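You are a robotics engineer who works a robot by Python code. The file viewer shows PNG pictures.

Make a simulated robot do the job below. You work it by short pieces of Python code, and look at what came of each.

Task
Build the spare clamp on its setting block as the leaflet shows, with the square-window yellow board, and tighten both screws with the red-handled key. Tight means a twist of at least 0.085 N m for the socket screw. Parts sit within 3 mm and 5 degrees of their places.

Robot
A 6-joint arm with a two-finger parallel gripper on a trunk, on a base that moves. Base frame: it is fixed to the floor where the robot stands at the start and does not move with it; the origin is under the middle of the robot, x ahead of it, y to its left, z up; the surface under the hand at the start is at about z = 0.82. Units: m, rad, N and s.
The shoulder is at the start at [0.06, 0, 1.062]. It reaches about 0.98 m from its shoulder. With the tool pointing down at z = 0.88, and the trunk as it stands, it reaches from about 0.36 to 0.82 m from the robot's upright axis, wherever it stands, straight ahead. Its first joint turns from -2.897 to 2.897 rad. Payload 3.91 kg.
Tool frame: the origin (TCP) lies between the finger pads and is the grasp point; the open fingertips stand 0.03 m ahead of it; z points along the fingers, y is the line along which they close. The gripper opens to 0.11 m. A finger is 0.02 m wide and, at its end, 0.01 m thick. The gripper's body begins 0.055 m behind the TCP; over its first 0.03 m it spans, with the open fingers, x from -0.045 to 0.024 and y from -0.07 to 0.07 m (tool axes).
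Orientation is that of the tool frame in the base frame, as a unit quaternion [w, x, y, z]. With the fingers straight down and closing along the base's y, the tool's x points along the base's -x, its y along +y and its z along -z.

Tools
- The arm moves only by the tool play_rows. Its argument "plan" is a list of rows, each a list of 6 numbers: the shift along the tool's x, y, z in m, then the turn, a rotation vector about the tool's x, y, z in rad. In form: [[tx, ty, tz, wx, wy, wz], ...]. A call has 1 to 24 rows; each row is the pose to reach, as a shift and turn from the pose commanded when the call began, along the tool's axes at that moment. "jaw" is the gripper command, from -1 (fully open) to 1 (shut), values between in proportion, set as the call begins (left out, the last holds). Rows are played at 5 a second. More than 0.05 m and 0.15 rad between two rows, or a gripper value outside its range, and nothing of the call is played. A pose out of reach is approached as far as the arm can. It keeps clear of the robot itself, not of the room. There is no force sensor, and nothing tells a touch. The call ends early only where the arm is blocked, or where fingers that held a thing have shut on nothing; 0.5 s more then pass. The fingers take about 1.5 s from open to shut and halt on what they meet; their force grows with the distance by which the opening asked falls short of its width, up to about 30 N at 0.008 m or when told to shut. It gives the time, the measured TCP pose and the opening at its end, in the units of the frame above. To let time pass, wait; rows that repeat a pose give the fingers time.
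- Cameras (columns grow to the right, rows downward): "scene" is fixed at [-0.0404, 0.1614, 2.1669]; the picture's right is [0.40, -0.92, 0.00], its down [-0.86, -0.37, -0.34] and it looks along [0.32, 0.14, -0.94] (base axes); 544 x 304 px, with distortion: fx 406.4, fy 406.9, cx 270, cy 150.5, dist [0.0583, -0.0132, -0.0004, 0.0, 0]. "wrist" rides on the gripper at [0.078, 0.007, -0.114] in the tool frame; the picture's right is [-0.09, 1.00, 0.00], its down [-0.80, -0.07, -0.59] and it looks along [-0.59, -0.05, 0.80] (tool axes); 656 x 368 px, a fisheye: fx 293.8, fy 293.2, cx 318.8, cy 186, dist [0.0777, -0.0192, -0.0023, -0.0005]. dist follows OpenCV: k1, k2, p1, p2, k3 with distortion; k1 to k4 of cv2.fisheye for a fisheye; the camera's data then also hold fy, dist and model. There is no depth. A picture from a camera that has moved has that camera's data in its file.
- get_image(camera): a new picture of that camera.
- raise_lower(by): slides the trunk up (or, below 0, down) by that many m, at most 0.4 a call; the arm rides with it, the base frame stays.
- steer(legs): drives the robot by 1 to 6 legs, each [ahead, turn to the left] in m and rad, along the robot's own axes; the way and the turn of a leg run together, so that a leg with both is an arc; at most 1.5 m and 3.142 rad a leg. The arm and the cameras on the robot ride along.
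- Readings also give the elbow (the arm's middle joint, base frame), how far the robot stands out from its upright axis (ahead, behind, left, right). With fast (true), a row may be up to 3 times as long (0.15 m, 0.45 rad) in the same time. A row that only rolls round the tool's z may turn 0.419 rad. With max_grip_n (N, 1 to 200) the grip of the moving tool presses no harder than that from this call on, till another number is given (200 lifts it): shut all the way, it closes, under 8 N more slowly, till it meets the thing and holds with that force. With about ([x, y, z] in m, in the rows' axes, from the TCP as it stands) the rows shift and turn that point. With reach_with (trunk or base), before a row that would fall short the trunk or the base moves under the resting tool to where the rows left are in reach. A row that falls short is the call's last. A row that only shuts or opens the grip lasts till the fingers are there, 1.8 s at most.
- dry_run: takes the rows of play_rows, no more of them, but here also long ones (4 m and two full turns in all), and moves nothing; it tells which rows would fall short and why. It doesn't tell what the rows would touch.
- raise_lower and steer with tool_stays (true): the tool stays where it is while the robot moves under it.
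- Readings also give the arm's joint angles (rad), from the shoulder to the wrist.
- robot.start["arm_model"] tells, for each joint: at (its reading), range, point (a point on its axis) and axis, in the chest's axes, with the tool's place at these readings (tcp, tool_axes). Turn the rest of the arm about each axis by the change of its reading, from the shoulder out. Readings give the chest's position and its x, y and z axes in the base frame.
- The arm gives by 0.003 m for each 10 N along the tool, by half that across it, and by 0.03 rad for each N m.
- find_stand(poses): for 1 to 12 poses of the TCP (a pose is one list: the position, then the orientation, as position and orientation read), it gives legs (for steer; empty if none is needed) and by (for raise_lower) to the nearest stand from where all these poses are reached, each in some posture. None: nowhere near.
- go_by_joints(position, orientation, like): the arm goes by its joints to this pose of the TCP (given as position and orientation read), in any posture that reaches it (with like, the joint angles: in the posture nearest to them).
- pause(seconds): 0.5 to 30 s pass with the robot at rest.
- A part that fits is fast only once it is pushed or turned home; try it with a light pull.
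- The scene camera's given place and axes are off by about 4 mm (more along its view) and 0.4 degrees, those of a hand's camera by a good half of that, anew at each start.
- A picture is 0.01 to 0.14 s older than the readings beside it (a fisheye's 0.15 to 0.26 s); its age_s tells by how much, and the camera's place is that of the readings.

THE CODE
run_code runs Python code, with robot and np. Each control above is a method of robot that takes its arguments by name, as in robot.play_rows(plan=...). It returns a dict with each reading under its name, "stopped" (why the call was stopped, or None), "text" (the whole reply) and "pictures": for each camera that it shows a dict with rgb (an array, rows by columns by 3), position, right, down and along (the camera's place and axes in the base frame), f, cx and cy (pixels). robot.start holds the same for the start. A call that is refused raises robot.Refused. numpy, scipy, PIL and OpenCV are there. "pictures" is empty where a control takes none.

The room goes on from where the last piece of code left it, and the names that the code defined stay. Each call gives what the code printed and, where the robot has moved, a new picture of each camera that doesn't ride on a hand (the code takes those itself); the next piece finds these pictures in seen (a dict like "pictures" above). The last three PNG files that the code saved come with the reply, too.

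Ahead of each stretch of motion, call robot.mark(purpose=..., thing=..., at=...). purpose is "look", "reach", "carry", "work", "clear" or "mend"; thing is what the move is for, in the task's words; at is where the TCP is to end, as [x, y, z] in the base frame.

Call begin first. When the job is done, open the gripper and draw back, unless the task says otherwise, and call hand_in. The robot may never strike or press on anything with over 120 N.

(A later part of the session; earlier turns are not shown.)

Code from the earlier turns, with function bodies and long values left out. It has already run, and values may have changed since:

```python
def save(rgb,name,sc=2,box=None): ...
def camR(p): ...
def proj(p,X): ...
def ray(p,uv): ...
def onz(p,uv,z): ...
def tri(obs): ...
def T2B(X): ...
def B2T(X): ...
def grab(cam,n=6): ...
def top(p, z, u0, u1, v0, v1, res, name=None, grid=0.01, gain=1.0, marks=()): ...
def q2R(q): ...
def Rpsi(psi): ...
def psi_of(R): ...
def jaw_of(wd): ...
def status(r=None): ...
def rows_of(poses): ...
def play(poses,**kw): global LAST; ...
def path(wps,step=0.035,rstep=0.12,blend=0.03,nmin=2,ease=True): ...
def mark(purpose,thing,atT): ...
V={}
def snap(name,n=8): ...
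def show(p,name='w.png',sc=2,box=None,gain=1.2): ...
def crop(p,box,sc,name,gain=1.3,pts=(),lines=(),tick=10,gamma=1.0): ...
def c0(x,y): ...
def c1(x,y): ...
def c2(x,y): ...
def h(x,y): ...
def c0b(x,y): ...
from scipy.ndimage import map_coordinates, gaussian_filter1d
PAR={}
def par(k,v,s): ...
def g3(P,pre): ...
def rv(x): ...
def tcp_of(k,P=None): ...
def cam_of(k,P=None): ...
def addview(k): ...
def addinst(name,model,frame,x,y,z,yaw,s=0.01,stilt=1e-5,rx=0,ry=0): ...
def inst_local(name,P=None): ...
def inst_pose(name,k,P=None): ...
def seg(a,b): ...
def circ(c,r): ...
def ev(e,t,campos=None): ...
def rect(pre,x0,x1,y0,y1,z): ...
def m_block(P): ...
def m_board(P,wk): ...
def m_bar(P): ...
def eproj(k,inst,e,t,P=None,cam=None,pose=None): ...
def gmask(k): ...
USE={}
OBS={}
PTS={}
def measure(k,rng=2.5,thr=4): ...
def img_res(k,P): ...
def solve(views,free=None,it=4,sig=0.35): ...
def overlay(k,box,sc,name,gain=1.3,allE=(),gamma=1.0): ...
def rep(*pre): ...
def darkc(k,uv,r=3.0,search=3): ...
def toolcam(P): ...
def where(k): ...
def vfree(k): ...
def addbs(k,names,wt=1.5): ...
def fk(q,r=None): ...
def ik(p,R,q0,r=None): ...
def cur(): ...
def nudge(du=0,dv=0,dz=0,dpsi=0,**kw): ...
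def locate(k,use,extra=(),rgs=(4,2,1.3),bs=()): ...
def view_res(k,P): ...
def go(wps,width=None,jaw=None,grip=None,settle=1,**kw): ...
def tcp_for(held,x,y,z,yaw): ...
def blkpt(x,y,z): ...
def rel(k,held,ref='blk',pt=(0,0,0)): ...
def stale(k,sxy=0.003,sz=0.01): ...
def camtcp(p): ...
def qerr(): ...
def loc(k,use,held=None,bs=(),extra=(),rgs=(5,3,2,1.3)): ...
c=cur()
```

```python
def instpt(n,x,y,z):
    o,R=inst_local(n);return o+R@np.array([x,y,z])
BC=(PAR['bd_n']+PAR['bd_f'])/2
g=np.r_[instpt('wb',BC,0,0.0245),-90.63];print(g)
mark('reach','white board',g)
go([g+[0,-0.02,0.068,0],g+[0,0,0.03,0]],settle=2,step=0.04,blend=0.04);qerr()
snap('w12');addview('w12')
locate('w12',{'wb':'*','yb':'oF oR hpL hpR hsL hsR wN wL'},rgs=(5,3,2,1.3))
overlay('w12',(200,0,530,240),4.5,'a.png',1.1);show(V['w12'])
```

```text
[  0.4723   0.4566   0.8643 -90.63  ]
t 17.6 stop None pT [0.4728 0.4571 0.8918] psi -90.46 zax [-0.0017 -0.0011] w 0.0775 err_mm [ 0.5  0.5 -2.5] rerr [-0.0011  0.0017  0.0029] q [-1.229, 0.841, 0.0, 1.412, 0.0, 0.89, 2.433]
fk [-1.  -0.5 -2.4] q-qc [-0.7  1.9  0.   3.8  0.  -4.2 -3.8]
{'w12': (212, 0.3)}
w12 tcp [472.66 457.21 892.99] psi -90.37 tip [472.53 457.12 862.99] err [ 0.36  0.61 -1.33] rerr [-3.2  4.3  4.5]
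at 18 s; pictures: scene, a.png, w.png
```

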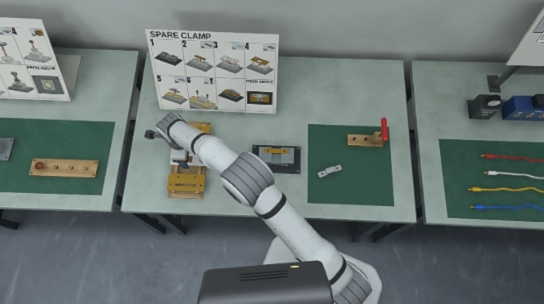

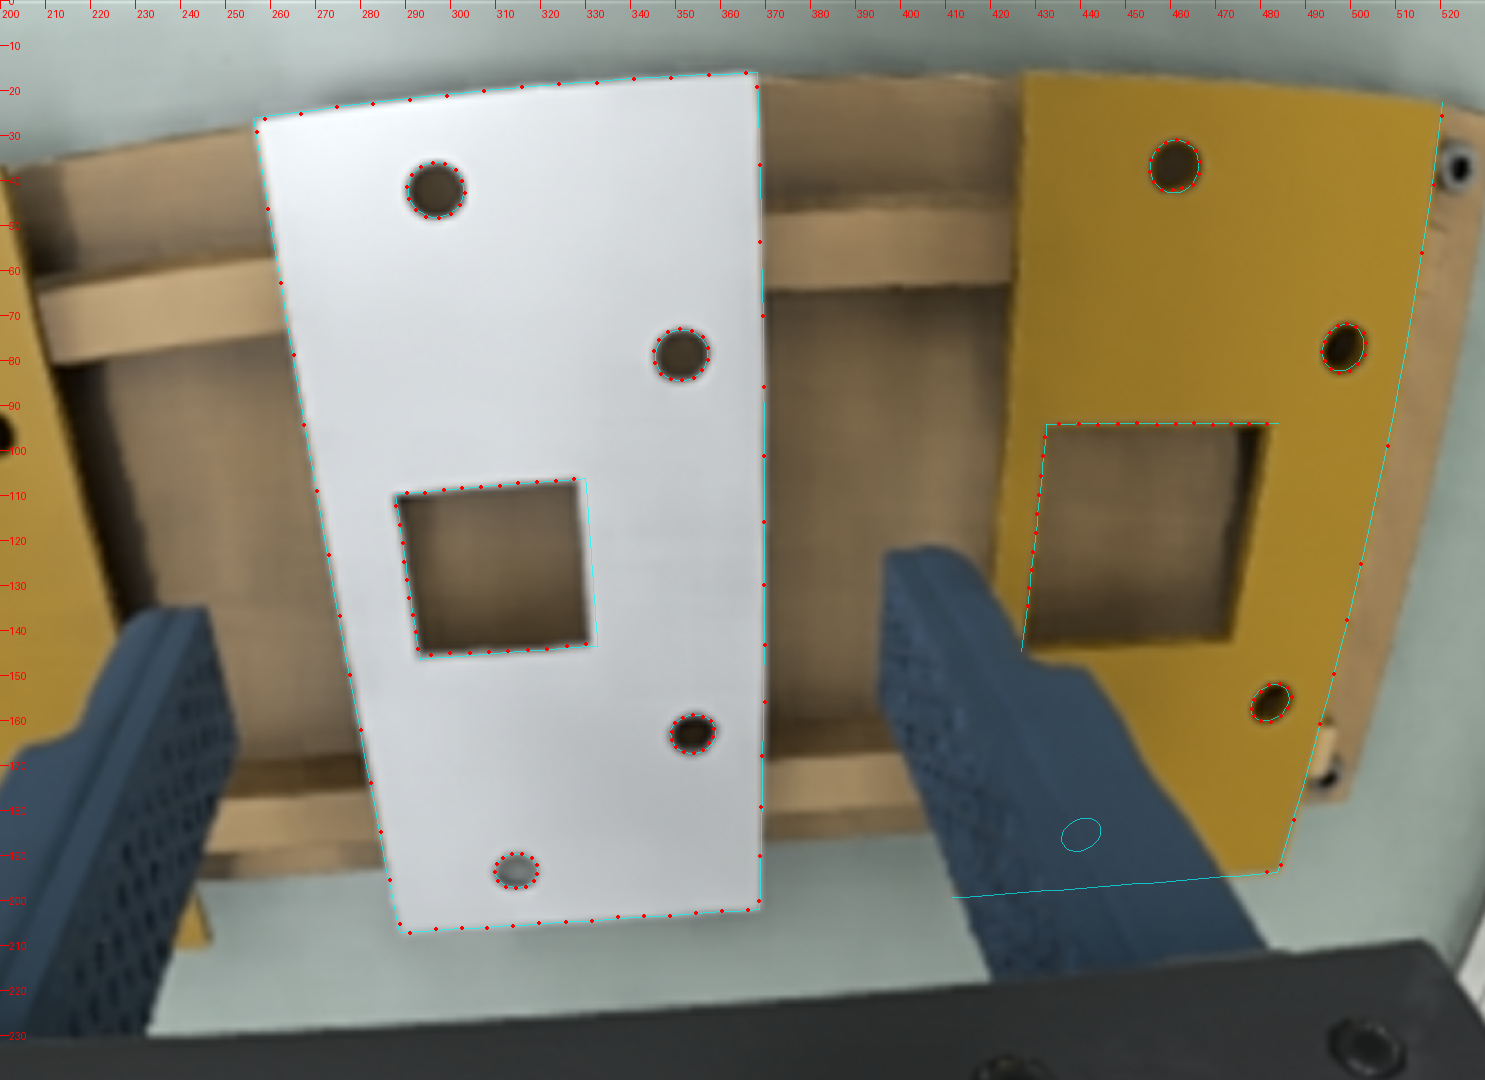

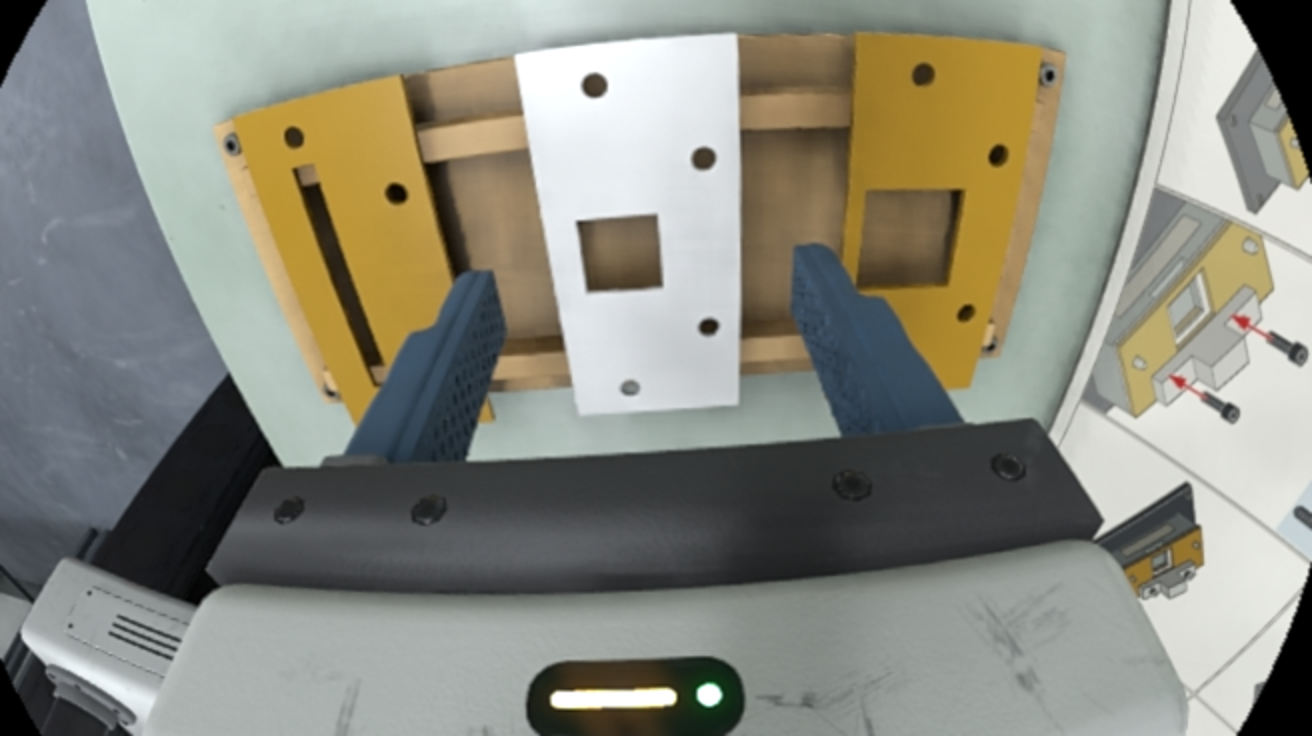

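```python
for k in('w0','w1','w2'):USE[k]['wb']='oL oF wR wN'
for k in('w3','w4','w5'):USE[k]['wb']='oL:0.3:1 oF wR wN'
for k in('w10','w11'):USE[k]['blk']=USE[k]['blk'].replace('peL ','').replace('peR ','')
PTS['w11']+= [('blk',lambda P:[P['pin_x'],P['pin_y'],P['pin_h']],np.array([180+487/5,317/5]),1.0),('blk',lambda P:[P['pin_x'],-P['pin_y'],P['pin_h']],np.array([180+595/5,998/5]),1.0)];addbs('w11',['bsNR','bsFR'])
PTS['w10']+= [('blk',lambda P:[P['pin_x'],P['pin_y'],P['pin_h']],np.array([180+324/5,343/5]),1.0)]
PAR['ww']=0.012;PAR['ww_c']=-0.026
ALL=[k for k in USE if k not in('w4','w7','w8','w9')]
for rg in(1.6,1.3):
    for k in ALL:measure(k,rg)
    print(solve(ALL,it=4))
rep('he_','mn_','eb','tab','fg');rep('B_','pin','scr','bd_','hp','hs','ww','yw');rep('blk','wb','yb','pbar')
where('w12')
BC=(PAR['bd_n']+PAR['bd_f'])/2
g=np.r_[instpt('wb',BC,0,0.0245),-90+np.degrees(PAR['wb_yaw'])];print(g)
go([g+[-0.0003,-0.0003,0.0006,-0.1]],settle=2,step=0.02);qerr()
snap('w13');addview('w13')
locate('w13',{'wb':'oN oF oR wL wN wF hpL hsL hsR hpR','yb':'oF hpL hsL hsR wN wL'},rgs=(5,3,2,1.3))
overlay('w13',(180,0,560,250),4,'a.png',1.1)
```

```text
bsNR [0.1 0. ]
bsFR [-0.2  0.1]
{'w0': (172, 0.19), 'w1': (264, 0.2), 'w2': (282, 0.19), 'w3': (225, 0.15), 'w5': (225, 0.15), 'w6': (156, 0.16), 'w10': (141, 0.16), 'w11': (162, 0.19), 'w12': (218, 0.21)}
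{'w0': (171, 0.21), 'w1': (262, 0.21), 'w2': (281, 0.2), 'w3': (225, 0.18), 'w5': (226, 0.16), 'w6': (157, 0.19), 'w10': (148, 0.19), 'w11': (161, 0.21), 'w12': (222, 0.21)}
he_x -3.19(0.32)  he_rx 2.82(1.02)  mn_x -0.05(0.26)  mn_rx -0.73(1.01)  he_y -2.08(0.23)  he_ry 0.54(1.01)  mn_y -0.10(0.26)  mn_ry 0.76(1.01)  he_z 4.11(0.46)  he_rz 1.27(1.77)  mn_z -0.02(0.26)  mn_rz 0.03(1.00)  eb 0.04(0.02)  tab 819.64(0.50)  fg_w 9.58(0.18)  fg_g 0.95(0.16)  fg_z 30.07(0.28)
B_n -43.09(0.09)  B_f 13.11(0.10)  B_l 60.09(0.10)  B_c 16.46(0.05)  B_pw 8.71(0.07)  B_pl 43.02(0.11)  B_d 7.79(0.08)  B_pz -27.40(0.23)  B_pn -68.93(0.14)  B_pf 30.99(0.15)  B_pL 84.69(0.19)  B_sn -61.30(0.12)  B_sf 23.09(0.16)  B_sl 77.36(0.13)  B_sz -24.45(0.11)  B_sr 1.60(4.00)  pin_x -28.10(0.07)  pin_y 51.18(0.08)  pin_r 2.40(4.00)  scr_y 28.18(0.04)  bd_n -48.21(0.11)  bd_f 10.15(0.06)  bd_l 62.27(0.09)  hp_r 3.39(0.04)  hs_r 3.35(0.04)  ww_c -26.03(0.08)  ww 12.19(0.04)  yw_c -25.69(0.11)  yw 17.00(0.07)  pin_h 11.45(0.24)
blk_x 498.28(0.48)  blk_y 155.64(0.42)  blk_z 855.21(0.54)  blk_yaw -0.55(0.11)  wb_x 491.71(0.41)  wb_y 456.63(0.40)  wb_z 838.49(0.58)  wb_yaw -0.48(0.11)  yb_x 582.16(0.46)  yb_y 455.91(0.45)  yb_z 839.29(0.60)  yb_yaw -0.58(0.12)  pbar_x 498.24(0.49)  pbar_y 155.94(0.47)  pbar_z 854.92(0.83)  pbar_yaw -0.45(0.19)
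w12 tcp [472.94 457.36 891.9 ] psi -90.32 tip [472.87 457.31 861.9 ] err [ 0.65  0.75 -2.42] rerr [-1.7  2.4  5.4]
[  0.4727   0.4568   0.863  -90.4829]
t 18.9 stop None pT [0.4718 0.4571 0.863 ] psi -90.46 zax [-0.0017 -0.0011] w 0.0775 err_mm [-0.6  0.6 -0.6] rerr [-0.0011  0.0017  0.0021] q [-1.229, 0.883, 0.0, 1.419, 0.0, 0.84, 2.433]
fk [-1.3 -0.7 -0.6] q-qc [-0.8 -1.7  0.   5.4 -0.  -3.  -2.8]
{'w13': (174, 0.23)}
w13 tcp [472.41 457.31 862.04] psi -90.30 tip [472.31 457.34 832.04] err [ 0.02  0.82 -1.54] rerr [1.1 3.3 5. ]
at 19 s; pictures: scene, a.png
```

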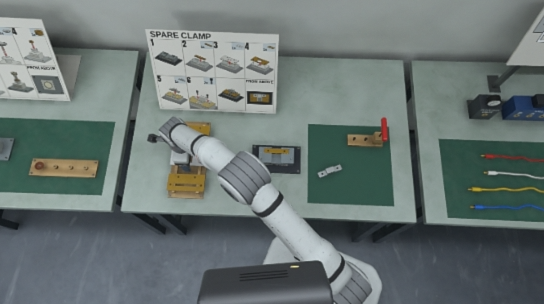

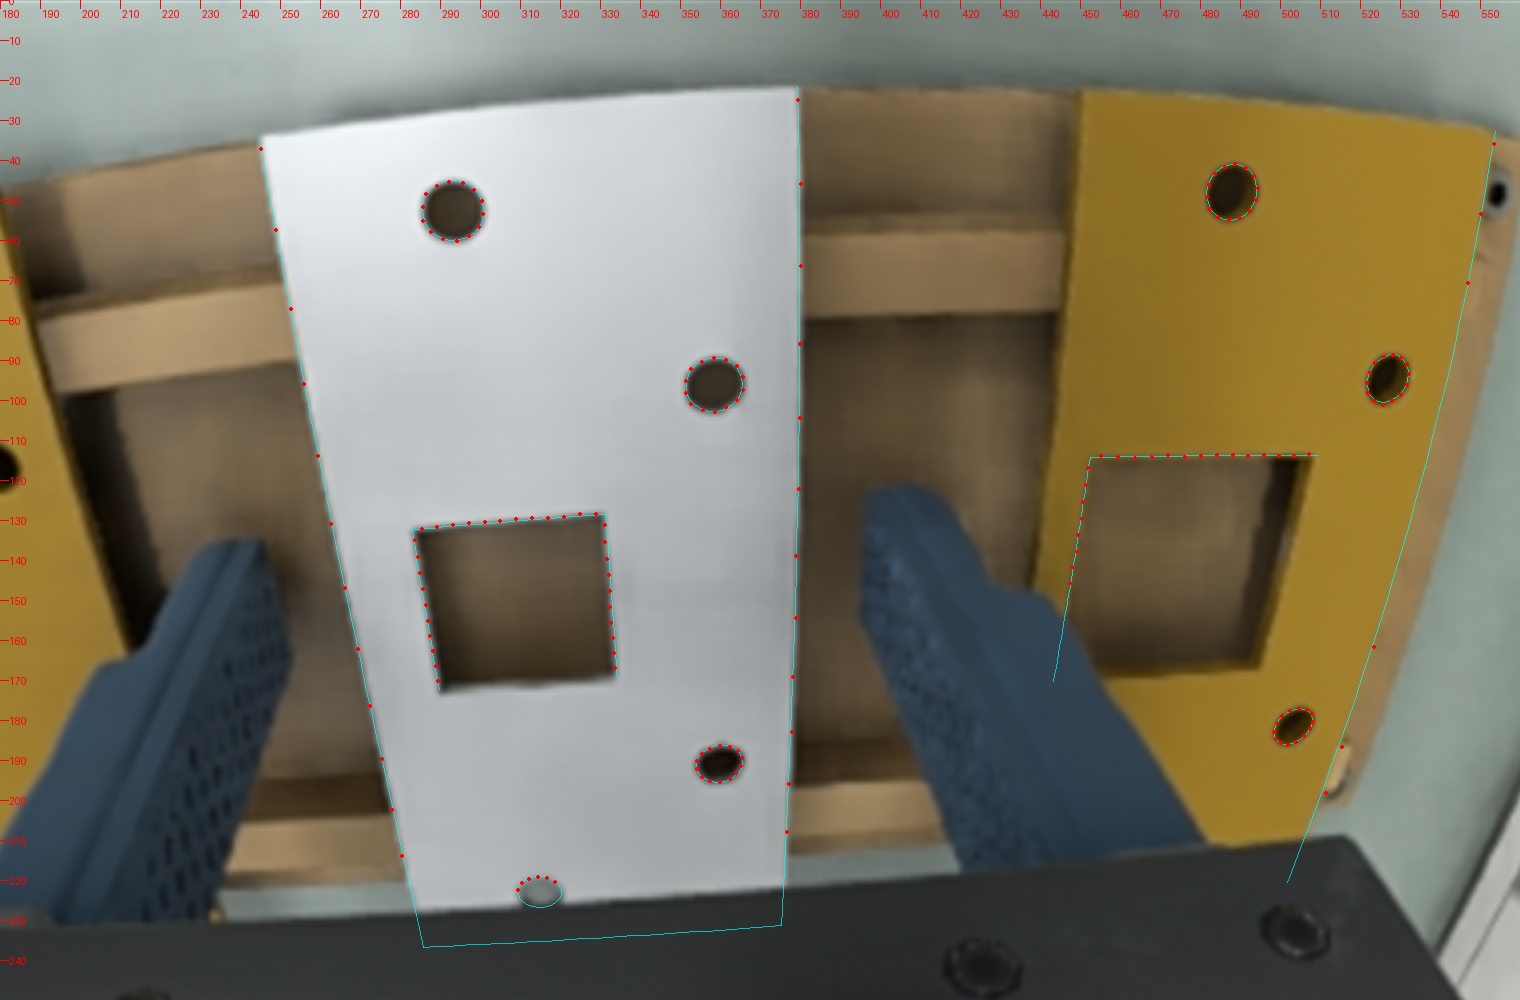

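```python
nudge(jaw=1,grip=14,settle=0)
addinst('hwb','white','H',0.0005,0.019,-0.0235,90,s=0.003,stilt=0.004)
HW='oN oF wL wN wF hpL hsL hsR'
snap('w14');addview('w14')
locate('w14',{'hwb':HW,'yb':'oF hpL hsL hsR wN wL'},extra=['hwb_'],rgs=(4,3,2,1.3))
overlay('w14',(180,0,560,250),4,'a.png',1.1)
```

```text
t 20.7 stop None pT [0.4716 0.4574 0.8629] psi -90.46 zax [-0.0017 -0.0011] w 0.0571 err_mm [-0.8  0.9 -0.7] rerr [-0.0011  0.0017  0.0021] q [-1.229, 0.885, 0.0, 1.417, 0.0, 0.841, 2.433]
{'w14': (163, 0.22)}
w14 tcp [471.48 457.57 861.67] psi -90.38 tip [471.38 457.6  831.67] err [-0.9   1.08 -1.91] rerr [0.9 3.2 3.5]
hwb_x 0.61(0.07)  hwb_y 18.90(0.03)  hwb_z -23.11(0.14)  hwb_yaw 89.95(0.05)  hwb_rx 4.41(3.22)  hwb_ry 0.34(2.46)
at 21 s; pictures: scene, a.png
```

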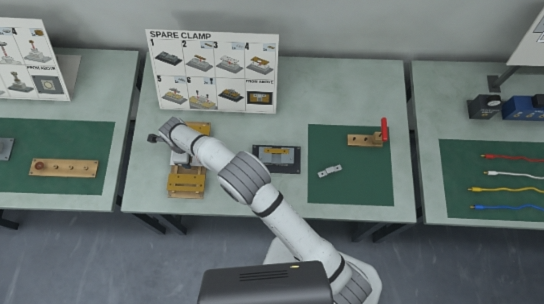

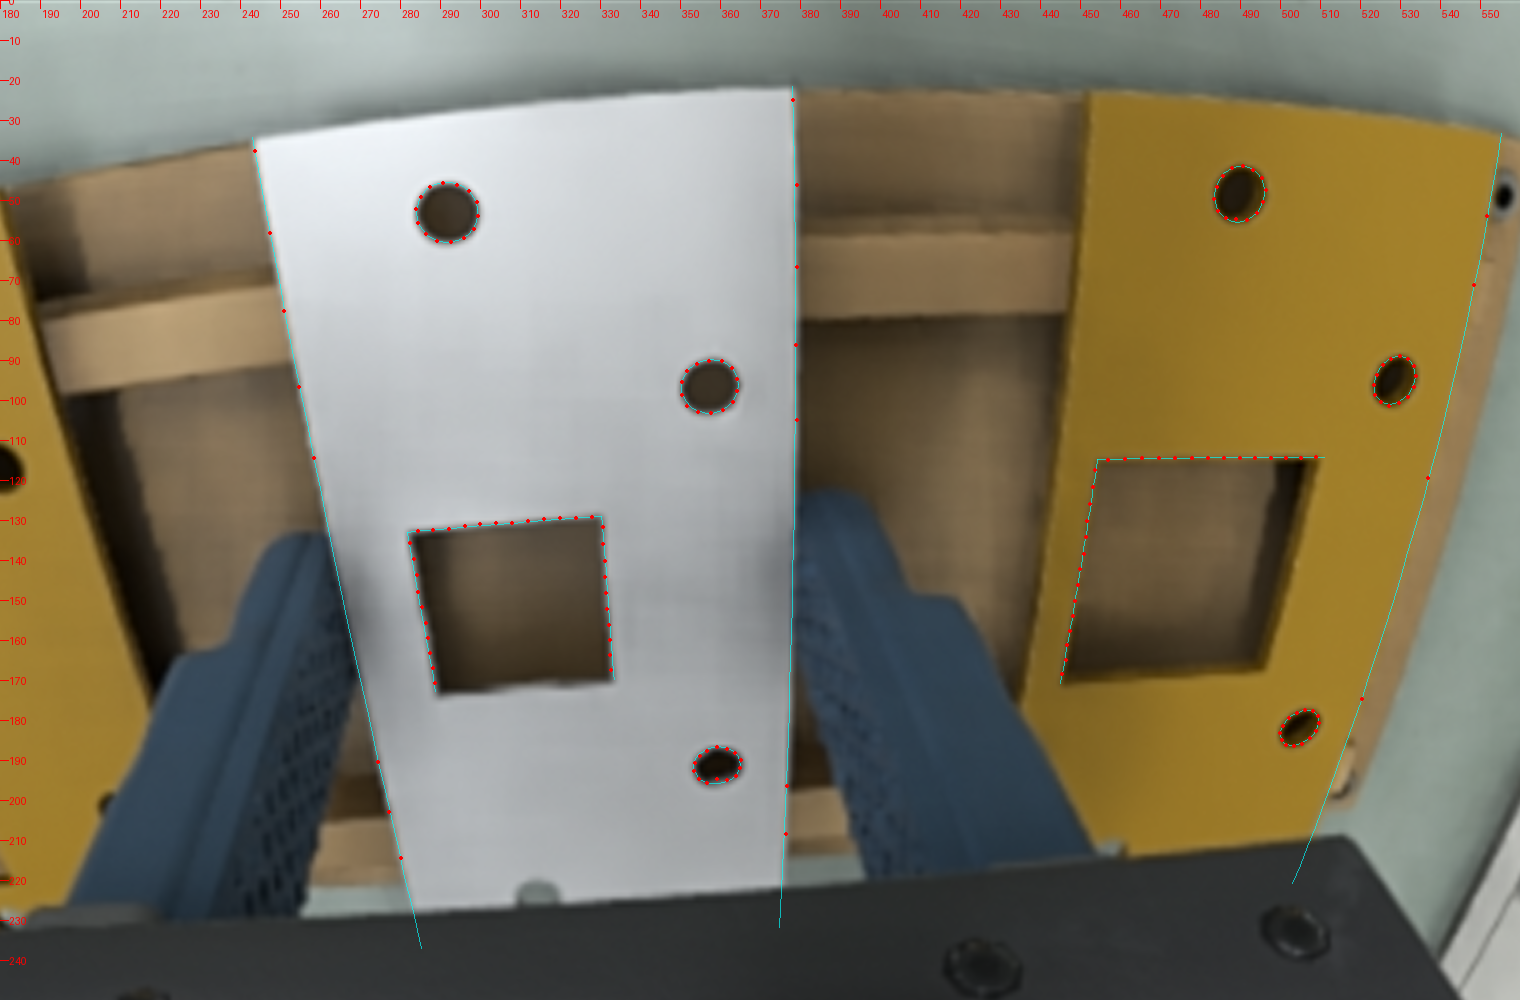

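```python
tg=tcp_for('hwb',*blkpt(0,0,0.0015),PAR['blk_yaw']);print(tg)
mark('carry','white board',tg)
c=cur();e=np.array([-0.0006,0.0009,0.0008,0])
go([c+[0,0,0.062,0],tg+e+[0,0.005,0.05,0],tg+e+[0,0,0.0155,0]],step=0.035,settle=2,blend=0.04);qerr()
snap('w15');addview('w15');USE['w15']={}
overlay('w15',(180,0,480,250),5,'a.png',1.1,allE=['blk','hwb'])
```

```text
[  0.4794   0.1564   0.8798 -90.4998]
t 23.8 stop None pT [0.4811 0.1573 0.8972] psi -90.46 zax [-0.0017 -0.0011] w 0.0571 err_mm [2.3 0.  1.1] rerr [-0.0011  0.0017  0.0006] q [-0.773, 0.513, 0.0, 2.056, 0.0, 0.572, 1.977]
fk [ 2.1 -0.3  0.6] q-qc [ 2.5  1.6  0.  -5.8  0.1  3.9 -4.7]
at 24 s; pictures: scene, a.png
```

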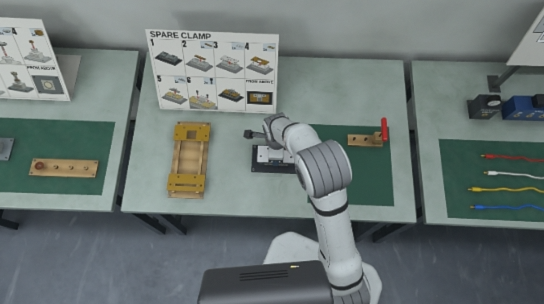

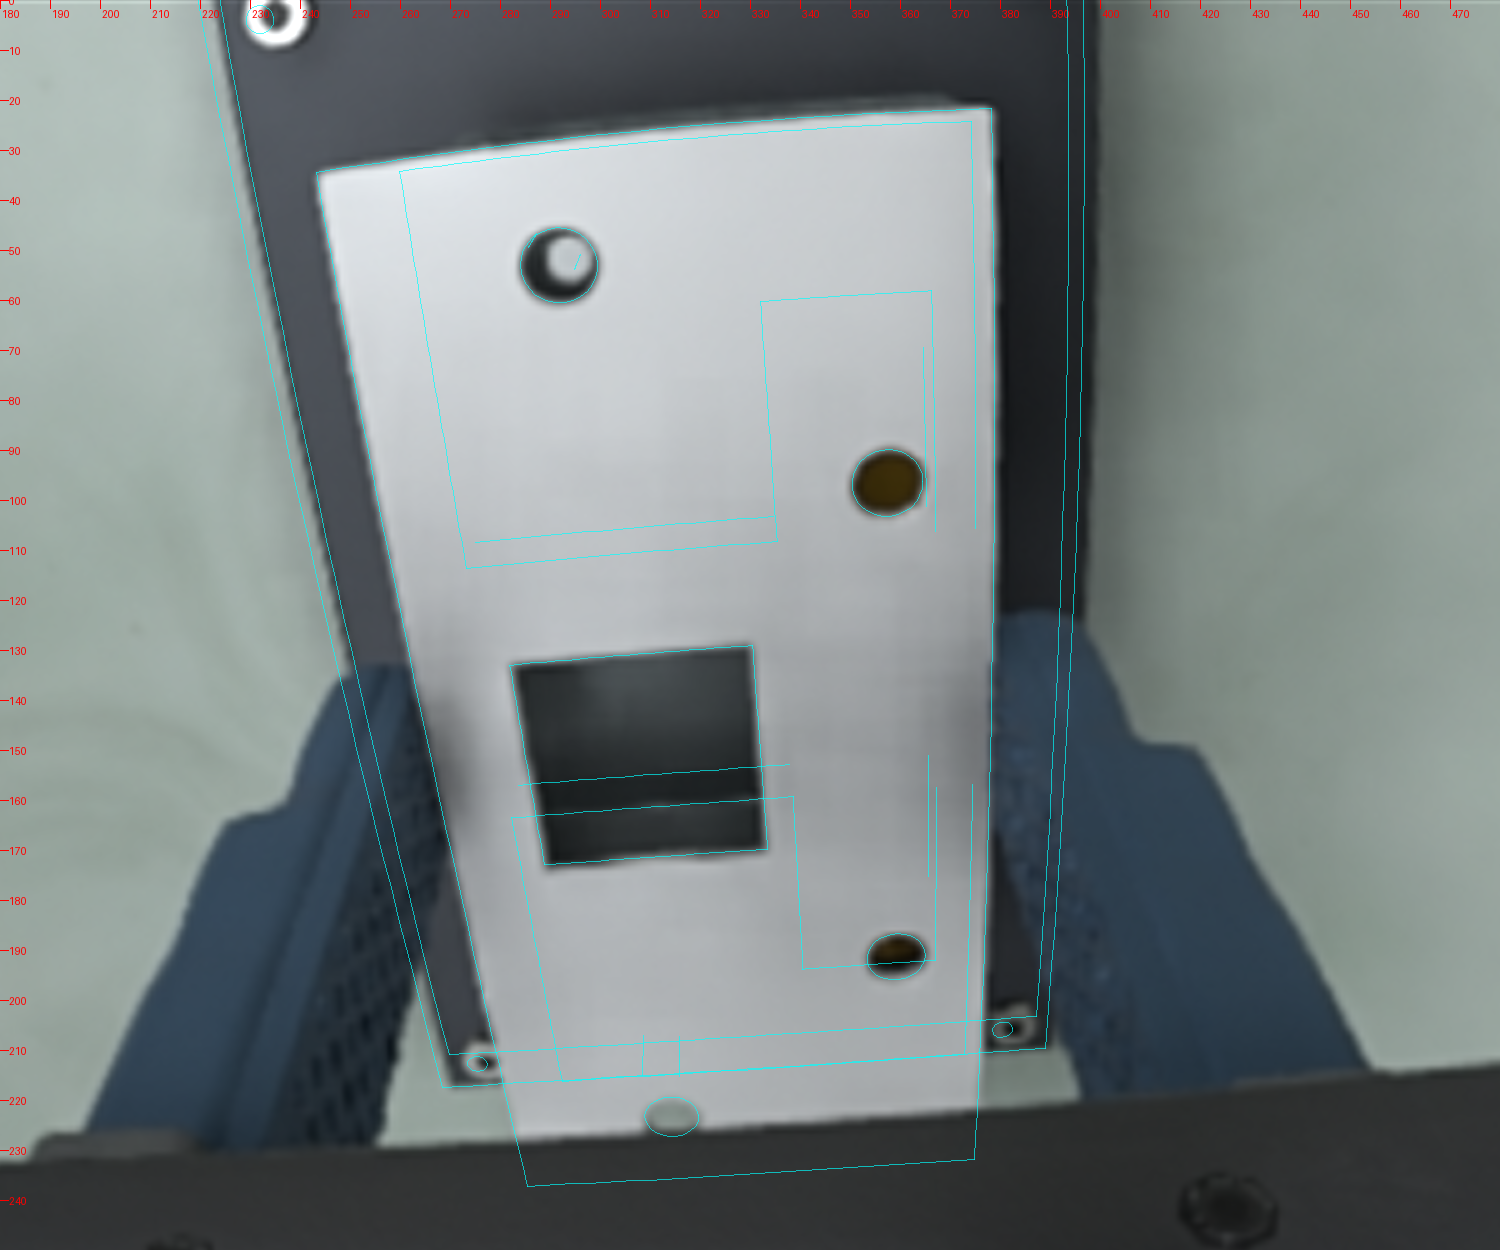

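```python
stale('w15',0.002,0.003)
PINL=lambda P:[P['pin_x'],P['pin_y'],P['pin_h']]
PTS['w15']=[('blk',PINL,np.array([180+570/5,259/5]),1.0)]
UB={'blk':'PN PF cR:0.15:0.8 PR:0:0.09 PR:0.92:1','hwb':HW}
locate('w15',UB,extra=['hwb_'],rgs=(4,3,2,1.3))
addbs('w15',['bsNL','bsNR','bsFR']);locate('w15',UB,extra=['hwb_'],rgs=(1.3,))
def pins(k,held):
    for s in(1,-1):
        o,R=inst_pose(held,k);ob,Rb=inst_pose('blk',k);pt=np.array([PAR['pin_x'],s*PAR['pin_y'],0])
        print('hole-pin',s,np.round(((o+R@pt-ob)@Rb-pt)*1000,2))
rel('w15','hwb');pins('w15','hwb')
overlay('w15',(180,0,480,250),5,'a.png',1.1)
```

```text
{'w15': (114, 0.35)}
w15 tcp [479.35 156.99 897.21] psi -90.40 tip [479.35 156.97 867.21] err [ 0.56 -0.32  1.08] rerr [-0.8  0.   1.8]
hwb_x 0.52(0.07)  hwb_y 18.90(0.03)  hwb_z -23.17(0.15)  hwb_yaw 89.88(0.05)  hwb_rx 1.00(3.28)  hwb_ry 3.17(2.58)
bsNL [0.3 0.4]
bsNR [0.3 0.1]
bsFR [0.2 0.2]
{'w15': (120, 0.36)}
w15 tcp [479.34 157.09 897.32] psi -90.45 tip [479.33 157.09 867.32] err [ 0.56 -0.22  1.19] rerr [-0.   0.6  0.9]
hwb_x 0.52(0.07)  hwb_y 18.90(0.03)  hwb_z -23.18(0.15)  hwb_yaw 89.89(0.05)  hwb_rx 1.09(3.29)  hwb_ry 3.07(2.60)
hwb in blk [-0.06  0.78 18.92] yaw -0.01 zaxis [-0.5 -3.1]
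hole-pin 1 [-0.05  0.79 19.06]
hole-pin -1 [-0.06  0.79 18.75]
at 24 s; pictures: a.png
```

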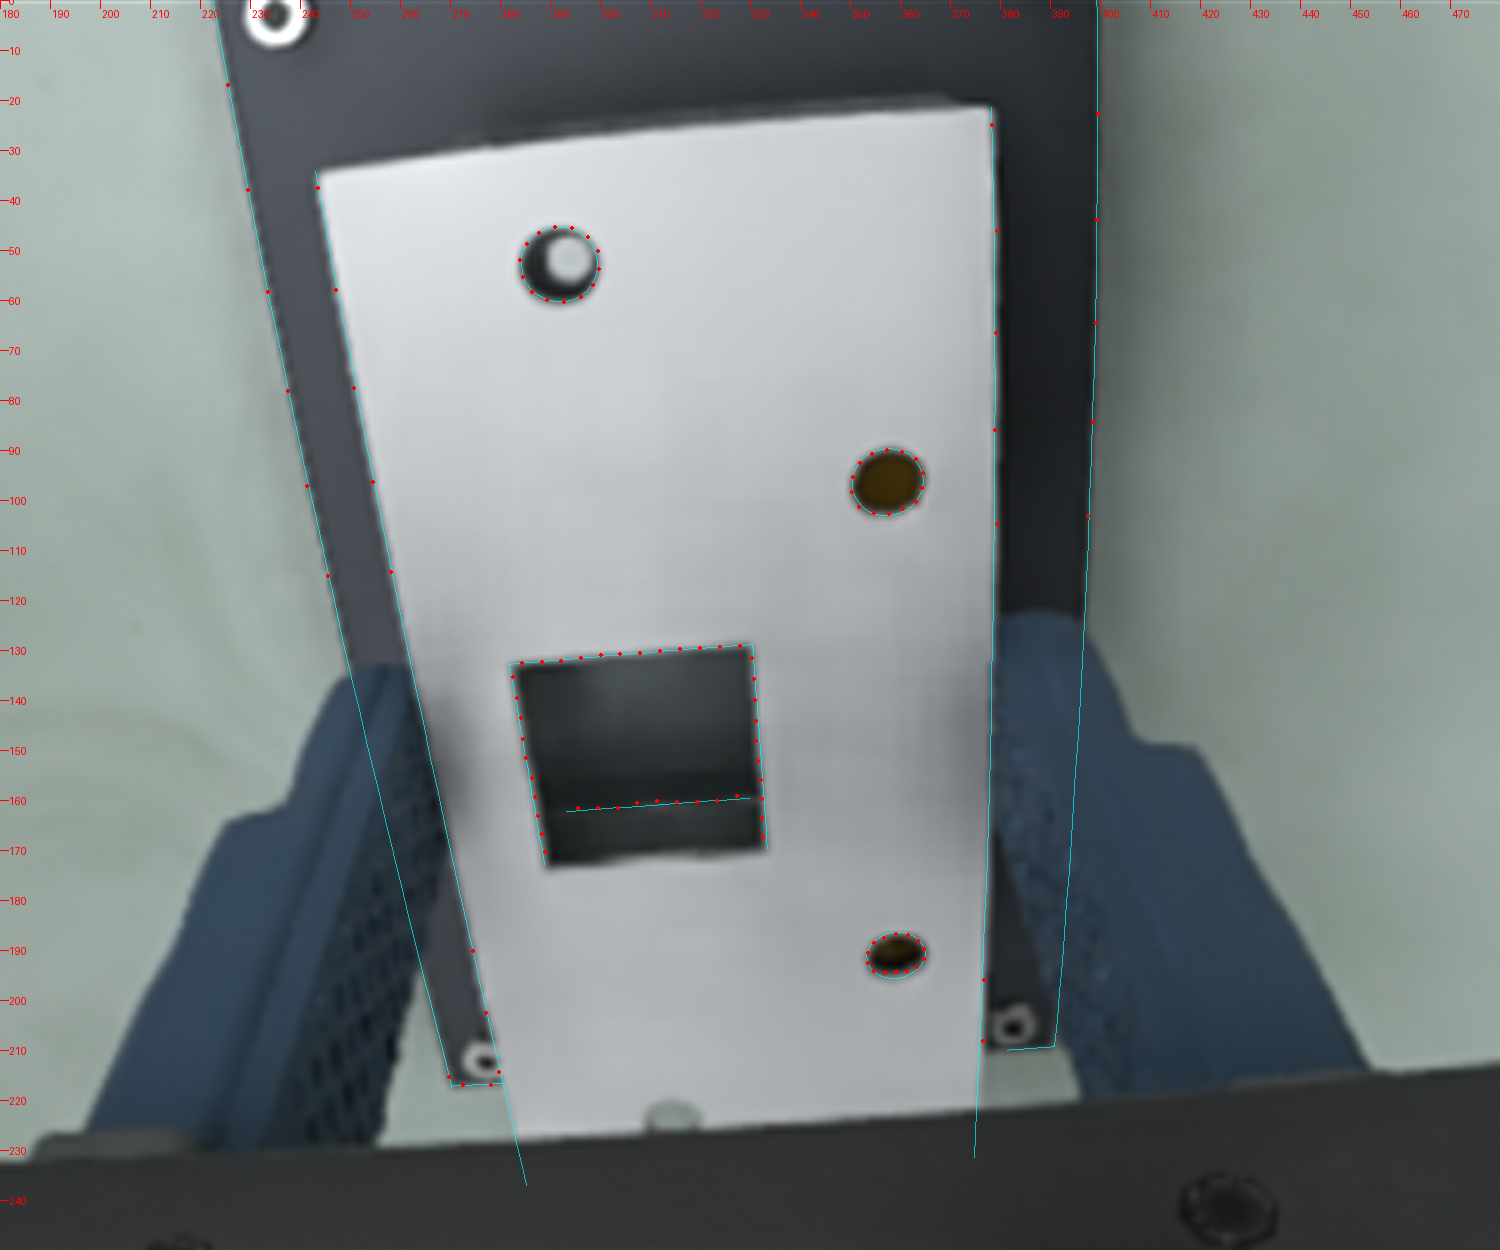

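```python
def brightc(k,uv,r=4.5,search=3):
    g=V[k]['rgb']@np.array([.3,.55,.15],np.float32)
    th=np.linspace(0,2*np.pi,40,endpoint=False);xs=np.arange(-search,search+.01,0.1);X,Y=np.meshgrid(uv[0]+xs,uv[1]+xs);best=None
    for rr in np.arange(r-0.8,r+0.9,0.2):
        f=lambda q:map_coordinates(g,[Y[...,None]+q*np.sin(th),X[...,None]+q*np.cos(th)],order=1)
        d=f(rr-0.7)-f(rr+0.7);v=(np.sign(d)*np.sqrt(np.abs(d))).mean(-1);i=np.unravel_index(np.argmax(v),v.shape)
        if best is None or v[i]>best[0]:best=(v[i],np.array([X[i],Y[i]]),rr)
    return best[1]
def locb(k,use,held,bs=('bsNL','bsFR')):
    snap(k);addview(k);stale(k,0.002,0.003)
    locate(k,use,rgs=(6,4,3,2))
    addbs(k,bs);o,R=inst_pose('blk',k);uv=proj(cam_of(k),o+R@np.array(PINL(PAR)));m=brightc(k,uv,4.9,2);print('pin',m-uv);PTS[k].append(('blk',PINL,m,1.5))
    locate(k,use,extra=[held+'_'],rgs=(2,1.3));rel(k,held);pins(k,held)
    overlay(k,(180,0,480,250),5,'a.png',1.1)
nudge(-0.1,-0.7,-8.5,0,settle=2,step=0.005);qerr()
locb('w16',UB,'hwb')
```

```text
t 24.7 stop None pT [0.4804 0.1559 0.8874] psi -90.46 zax [-0.0017 -0.0011] w 0.0571 err_mm [ 1.7 -0.8 -0.2] rerr [-0.0011  0.0017  0.0006] q [-0.77, 0.527, 0.0, 2.063, 0.002, 0.55, 1.974]
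fk [ 1.4 -1.1  1.1] q-qc [ 3.8 -1.4  0.  -2.   1.7  2.  -5.7]
{'w16': (109, 0.35)}
w16 tcp [479.71 159.13 888.05] psi -90.35 tip [479.65 159.12 858.05] err [1.02 2.52 0.42] rerr [-0.5  1.8  2.7]
bsNL [2. 2.]
bsFR [ 0.4 -2. ]
pin [-1.3 -0.8]
{'w16': (117, 0.27)}
w16 tcp [479.67 158.83 887.89] psi -90.43 tip [479.6  158.88 857.89] err [0.98 2.22 0.27] rerr [1.6 2.3 1.1]
hwb_x 0.52(0.07)  hwb_y 18.90(0.03)  hwb_z -23.01(0.15)  hwb_yaw 89.89(0.05)  hwb_rx 3.48(3.26)  hwb_ry 3.05(2.45)
hwb in blk [0.21 2.57 9.63] yaw 0.01 zaxis [-1.2 -4.6]
hole-pin 1 [0.2  2.56 9.83]
hole-pin -1 [0.22 2.56 9.36]
at 25 s; pictures: scene, a.png
```

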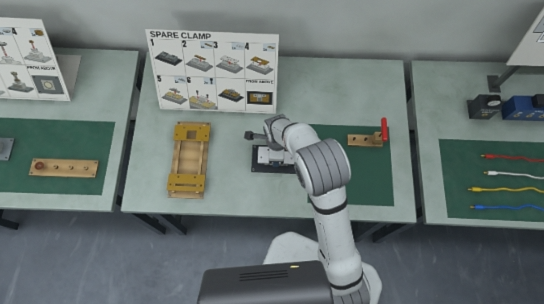

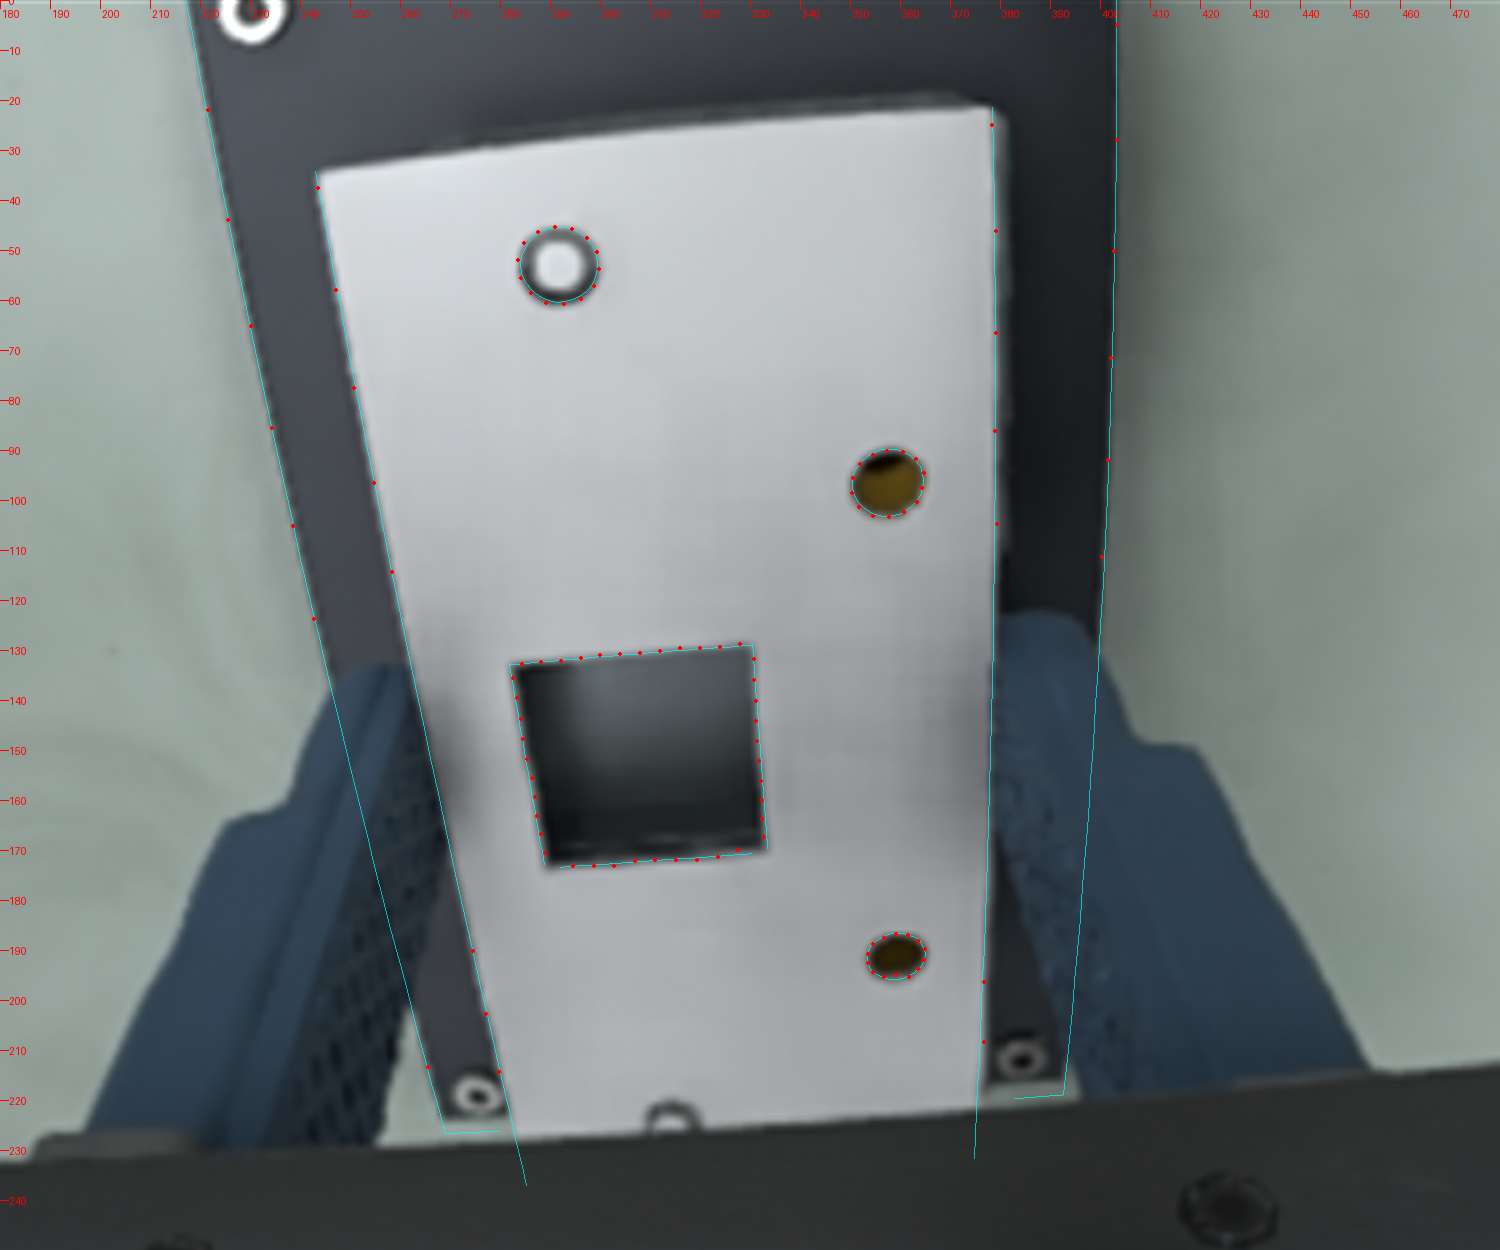

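```python
def locb(k,use,held,bs=('bsNL','bsNR','bsFR'),new=True):
    if new: snap(k)
    addview(k);stale(k,0.002,0.003);PTS[k]=[];OBS[k]={};USE[k]={}
    o,R=inst_pose('blk',k);uv=proj(cam_of(k),o+R@np.array(PINL(PAR)));m=brightc(k,uv,4.9,4);print('pin',m-uv);PTS[k].append(('blk',PINL,m,1.5))
    locate(k,use,rgs=(5,3,2))
    addbs(k,bs)
    locate(k,use,extra=[held+'_'],rgs=(2,1.3));rel(k,held);pins(k,held)
    overlay(k,(180,0,480,250),5,'a.png',1.1)
UB={'blk':'PN PF','hwb':HW}
locb('w16',UB,'hwb',bs=('bsNR','bsFR'),new=False)
nudge(0,0,-8.2,0,settle=2,step=0.005);qerr()
locb('w17',UB,'hwb',bs=('bsFR',))
```

```text
pin [2.6 0. ]
{'w16': (102, 0.24)}
w16 tcp [479.47 156.13 888.07] psi -90.35 tip [479.48 156.11 858.07] err [ 0.78 -0.49  0.45] rerr [-0.5 -0.5  2.6]
bsNR [0.1 0. ]
bsFR [0.2 0. ]
{'w16': (107, 0.25)}
w16 tcp [479.44 156.11 888.05] psi -90.39 tip [479.45 156.1  858.05] err [ 0.75 -0.5   0.42] rerr [-0.4 -0.4  2. ]
hwb_x 0.52(0.07)  hwb_y 18.89(0.03)  hwb_z -22.99(0.15)  hwb_yaw 89.89(0.05)  hwb_rx 3.90(3.26)  hwb_ry 3.16(2.45)
hwb in blk [ 0.07 -0.18  9.86] yaw 0.06 zaxis [-4.3 -2.8]
hole-pin 1 [ 0.02 -0.21  9.88]
hole-pin -1 [ 0.12 -0.21  9.6 ]
t 25.6 stop None pT [0.4784 0.1566 0.8799] psi -90.46 zax [-0.0017 -0.0011] w 0.0571 err_mm [-0.3  0.   0.5] rerr [-0.0011  0.0017  0.0006] q [-0.771, 0.543, 0.0, 2.065, 0.0, 0.534, 1.976]
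fk [ 0.6 -1.2  1.7] q-qc [ 3.  -3.2  0.  -0.9  0.1  4.5 -4.3]
pin [-1.5 -1.6]
{'w17': (102, 0.35)}
w17 tcp [479.3  156.04 880.74] psi -90.39 tip [479.33 156.01 850.74] err [ 0.61 -0.57  1.31] rerr [-1.2 -1.   2. ]
bsFR [0.1 0.2]
{'w17': (103, 0.26)}
w17 tcp [479.29 156.03 880.66] psi -90.39 tip [479.32 156.02 850.66] err [ 0.6  -0.59  1.23] rerr [-0.3 -0.8  1.8]
hwb_x 0.42(0.07)  hwb_y 18.91(0.03)  hwb_z -22.66(0.15)  hwb_yaw 89.90(0.05)  hwb_rx 6.52(3.30)  hwb_ry 0.89(2.45)
hwb in blk [-0.06 -0.17  2.81] yaw 0.06 zaxis [-7.4 -0.7]
hole-pin 1 [-0.12 -0.2   2.63]
hole-pin -1 [-0.   -0.2   2.57]
at 26 s; pictures: scene, a.png
```

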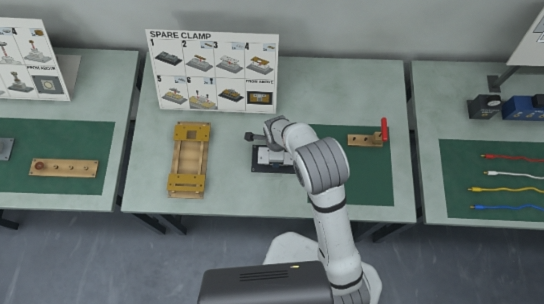

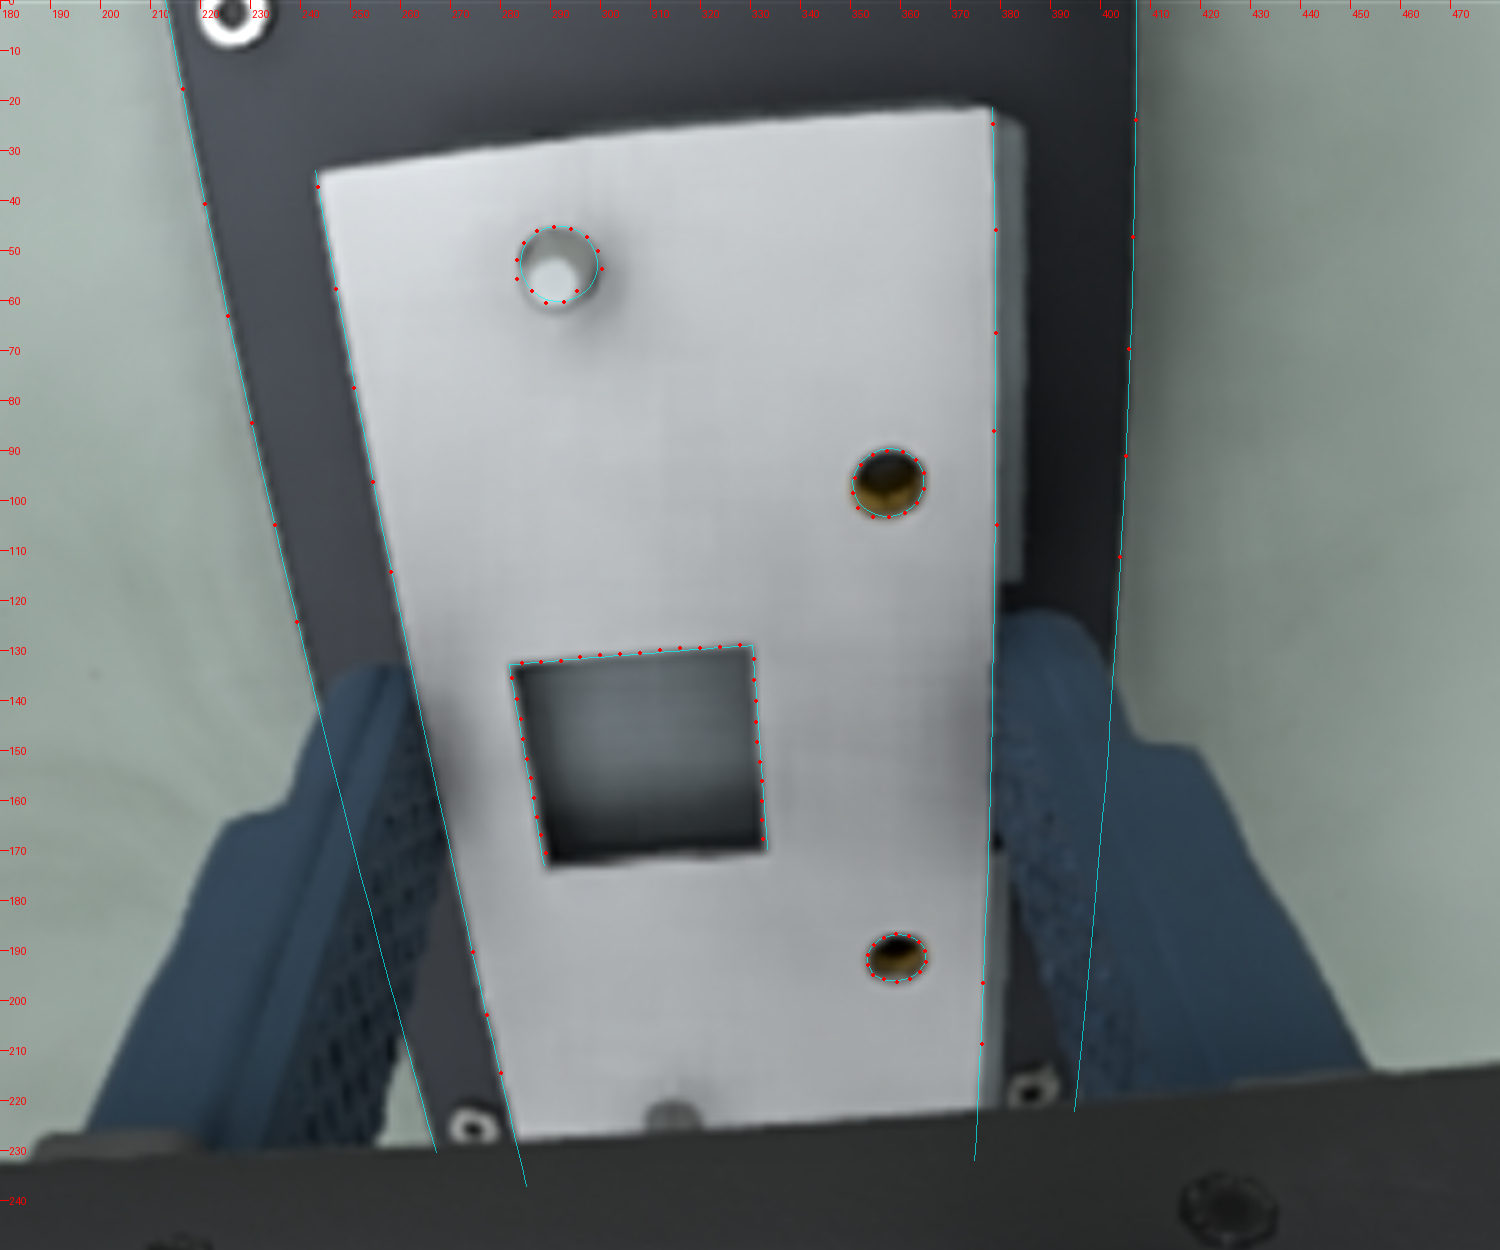

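```python
c=cur()
mark('clear','white board',c+[0.005,0.01,0.05,0])
nudge(width=0.076,settle=0)
go([c+[0,0,0.025,0],c+[0.005,0.01,0.05,0]],settle=0,step=0.03,blend=0.01)
addinst('pwb','white','T',*blkpt(0,0,0.002),-0.55,s=0.002)
loc('w18',{'blk':'PN PF PL','pwb':'oN wL wN wF hsL hsR'},bs=['bsNL','bsFL','bsNR','bsFR'],extra=['pwb_'],rgs=(8,5,3,2,1.3))
rel('w18','pwb')
overlay('w18',(200,0,450,240),5,'a.png',1.1)
```

```text
t 26.4 stop None pT [0.4789 0.1565 0.8791] psi -90.46 zax [-0.0017 -0.0011] w 0.0762 err_mm [ 0.3 -0.1 -0.3] rerr [-0.0011  0.0017  0.0006] q [-0.771, 0.546, 0.0, 2.065, 0.0, 0.531, 1.976]
t 27.7 stop None pT [0.483  0.1655 0.9307] psi -90.46 zax [-0.0017 -0.0011] w 0.0762 err_mm [-0.7 -1.1  1.3] rerr [-0.0011  0.0017  0.0006] q [-0.787, 0.456, 0.0, 2.028, 0.0, 0.658, 1.991]
bsNL [0.4 0.9]
bsFL [0.1 0.8]
bsNR [0.3 0.6]
bsFR [0.2 0. ]
{'w18': (102, 0.24)}
w18 tcp [482.44 165.44 929.82] psi -90.36 tip [482.37 165.41 899.82] err [-1.25 -1.17  0.4 ] rerr [-0.9  2.   2.4]
pwb_x 498.24(0.12)  pwb_y 155.32(0.21)  pwb_z 857.56(0.34)  pwb_yaw -0.51(0.10)
pwb in blk [-0.03 -0.32  2.35] yaw 0.04 zaxis [0. 0.]
at 28 s; pictures: scene, a.png
```

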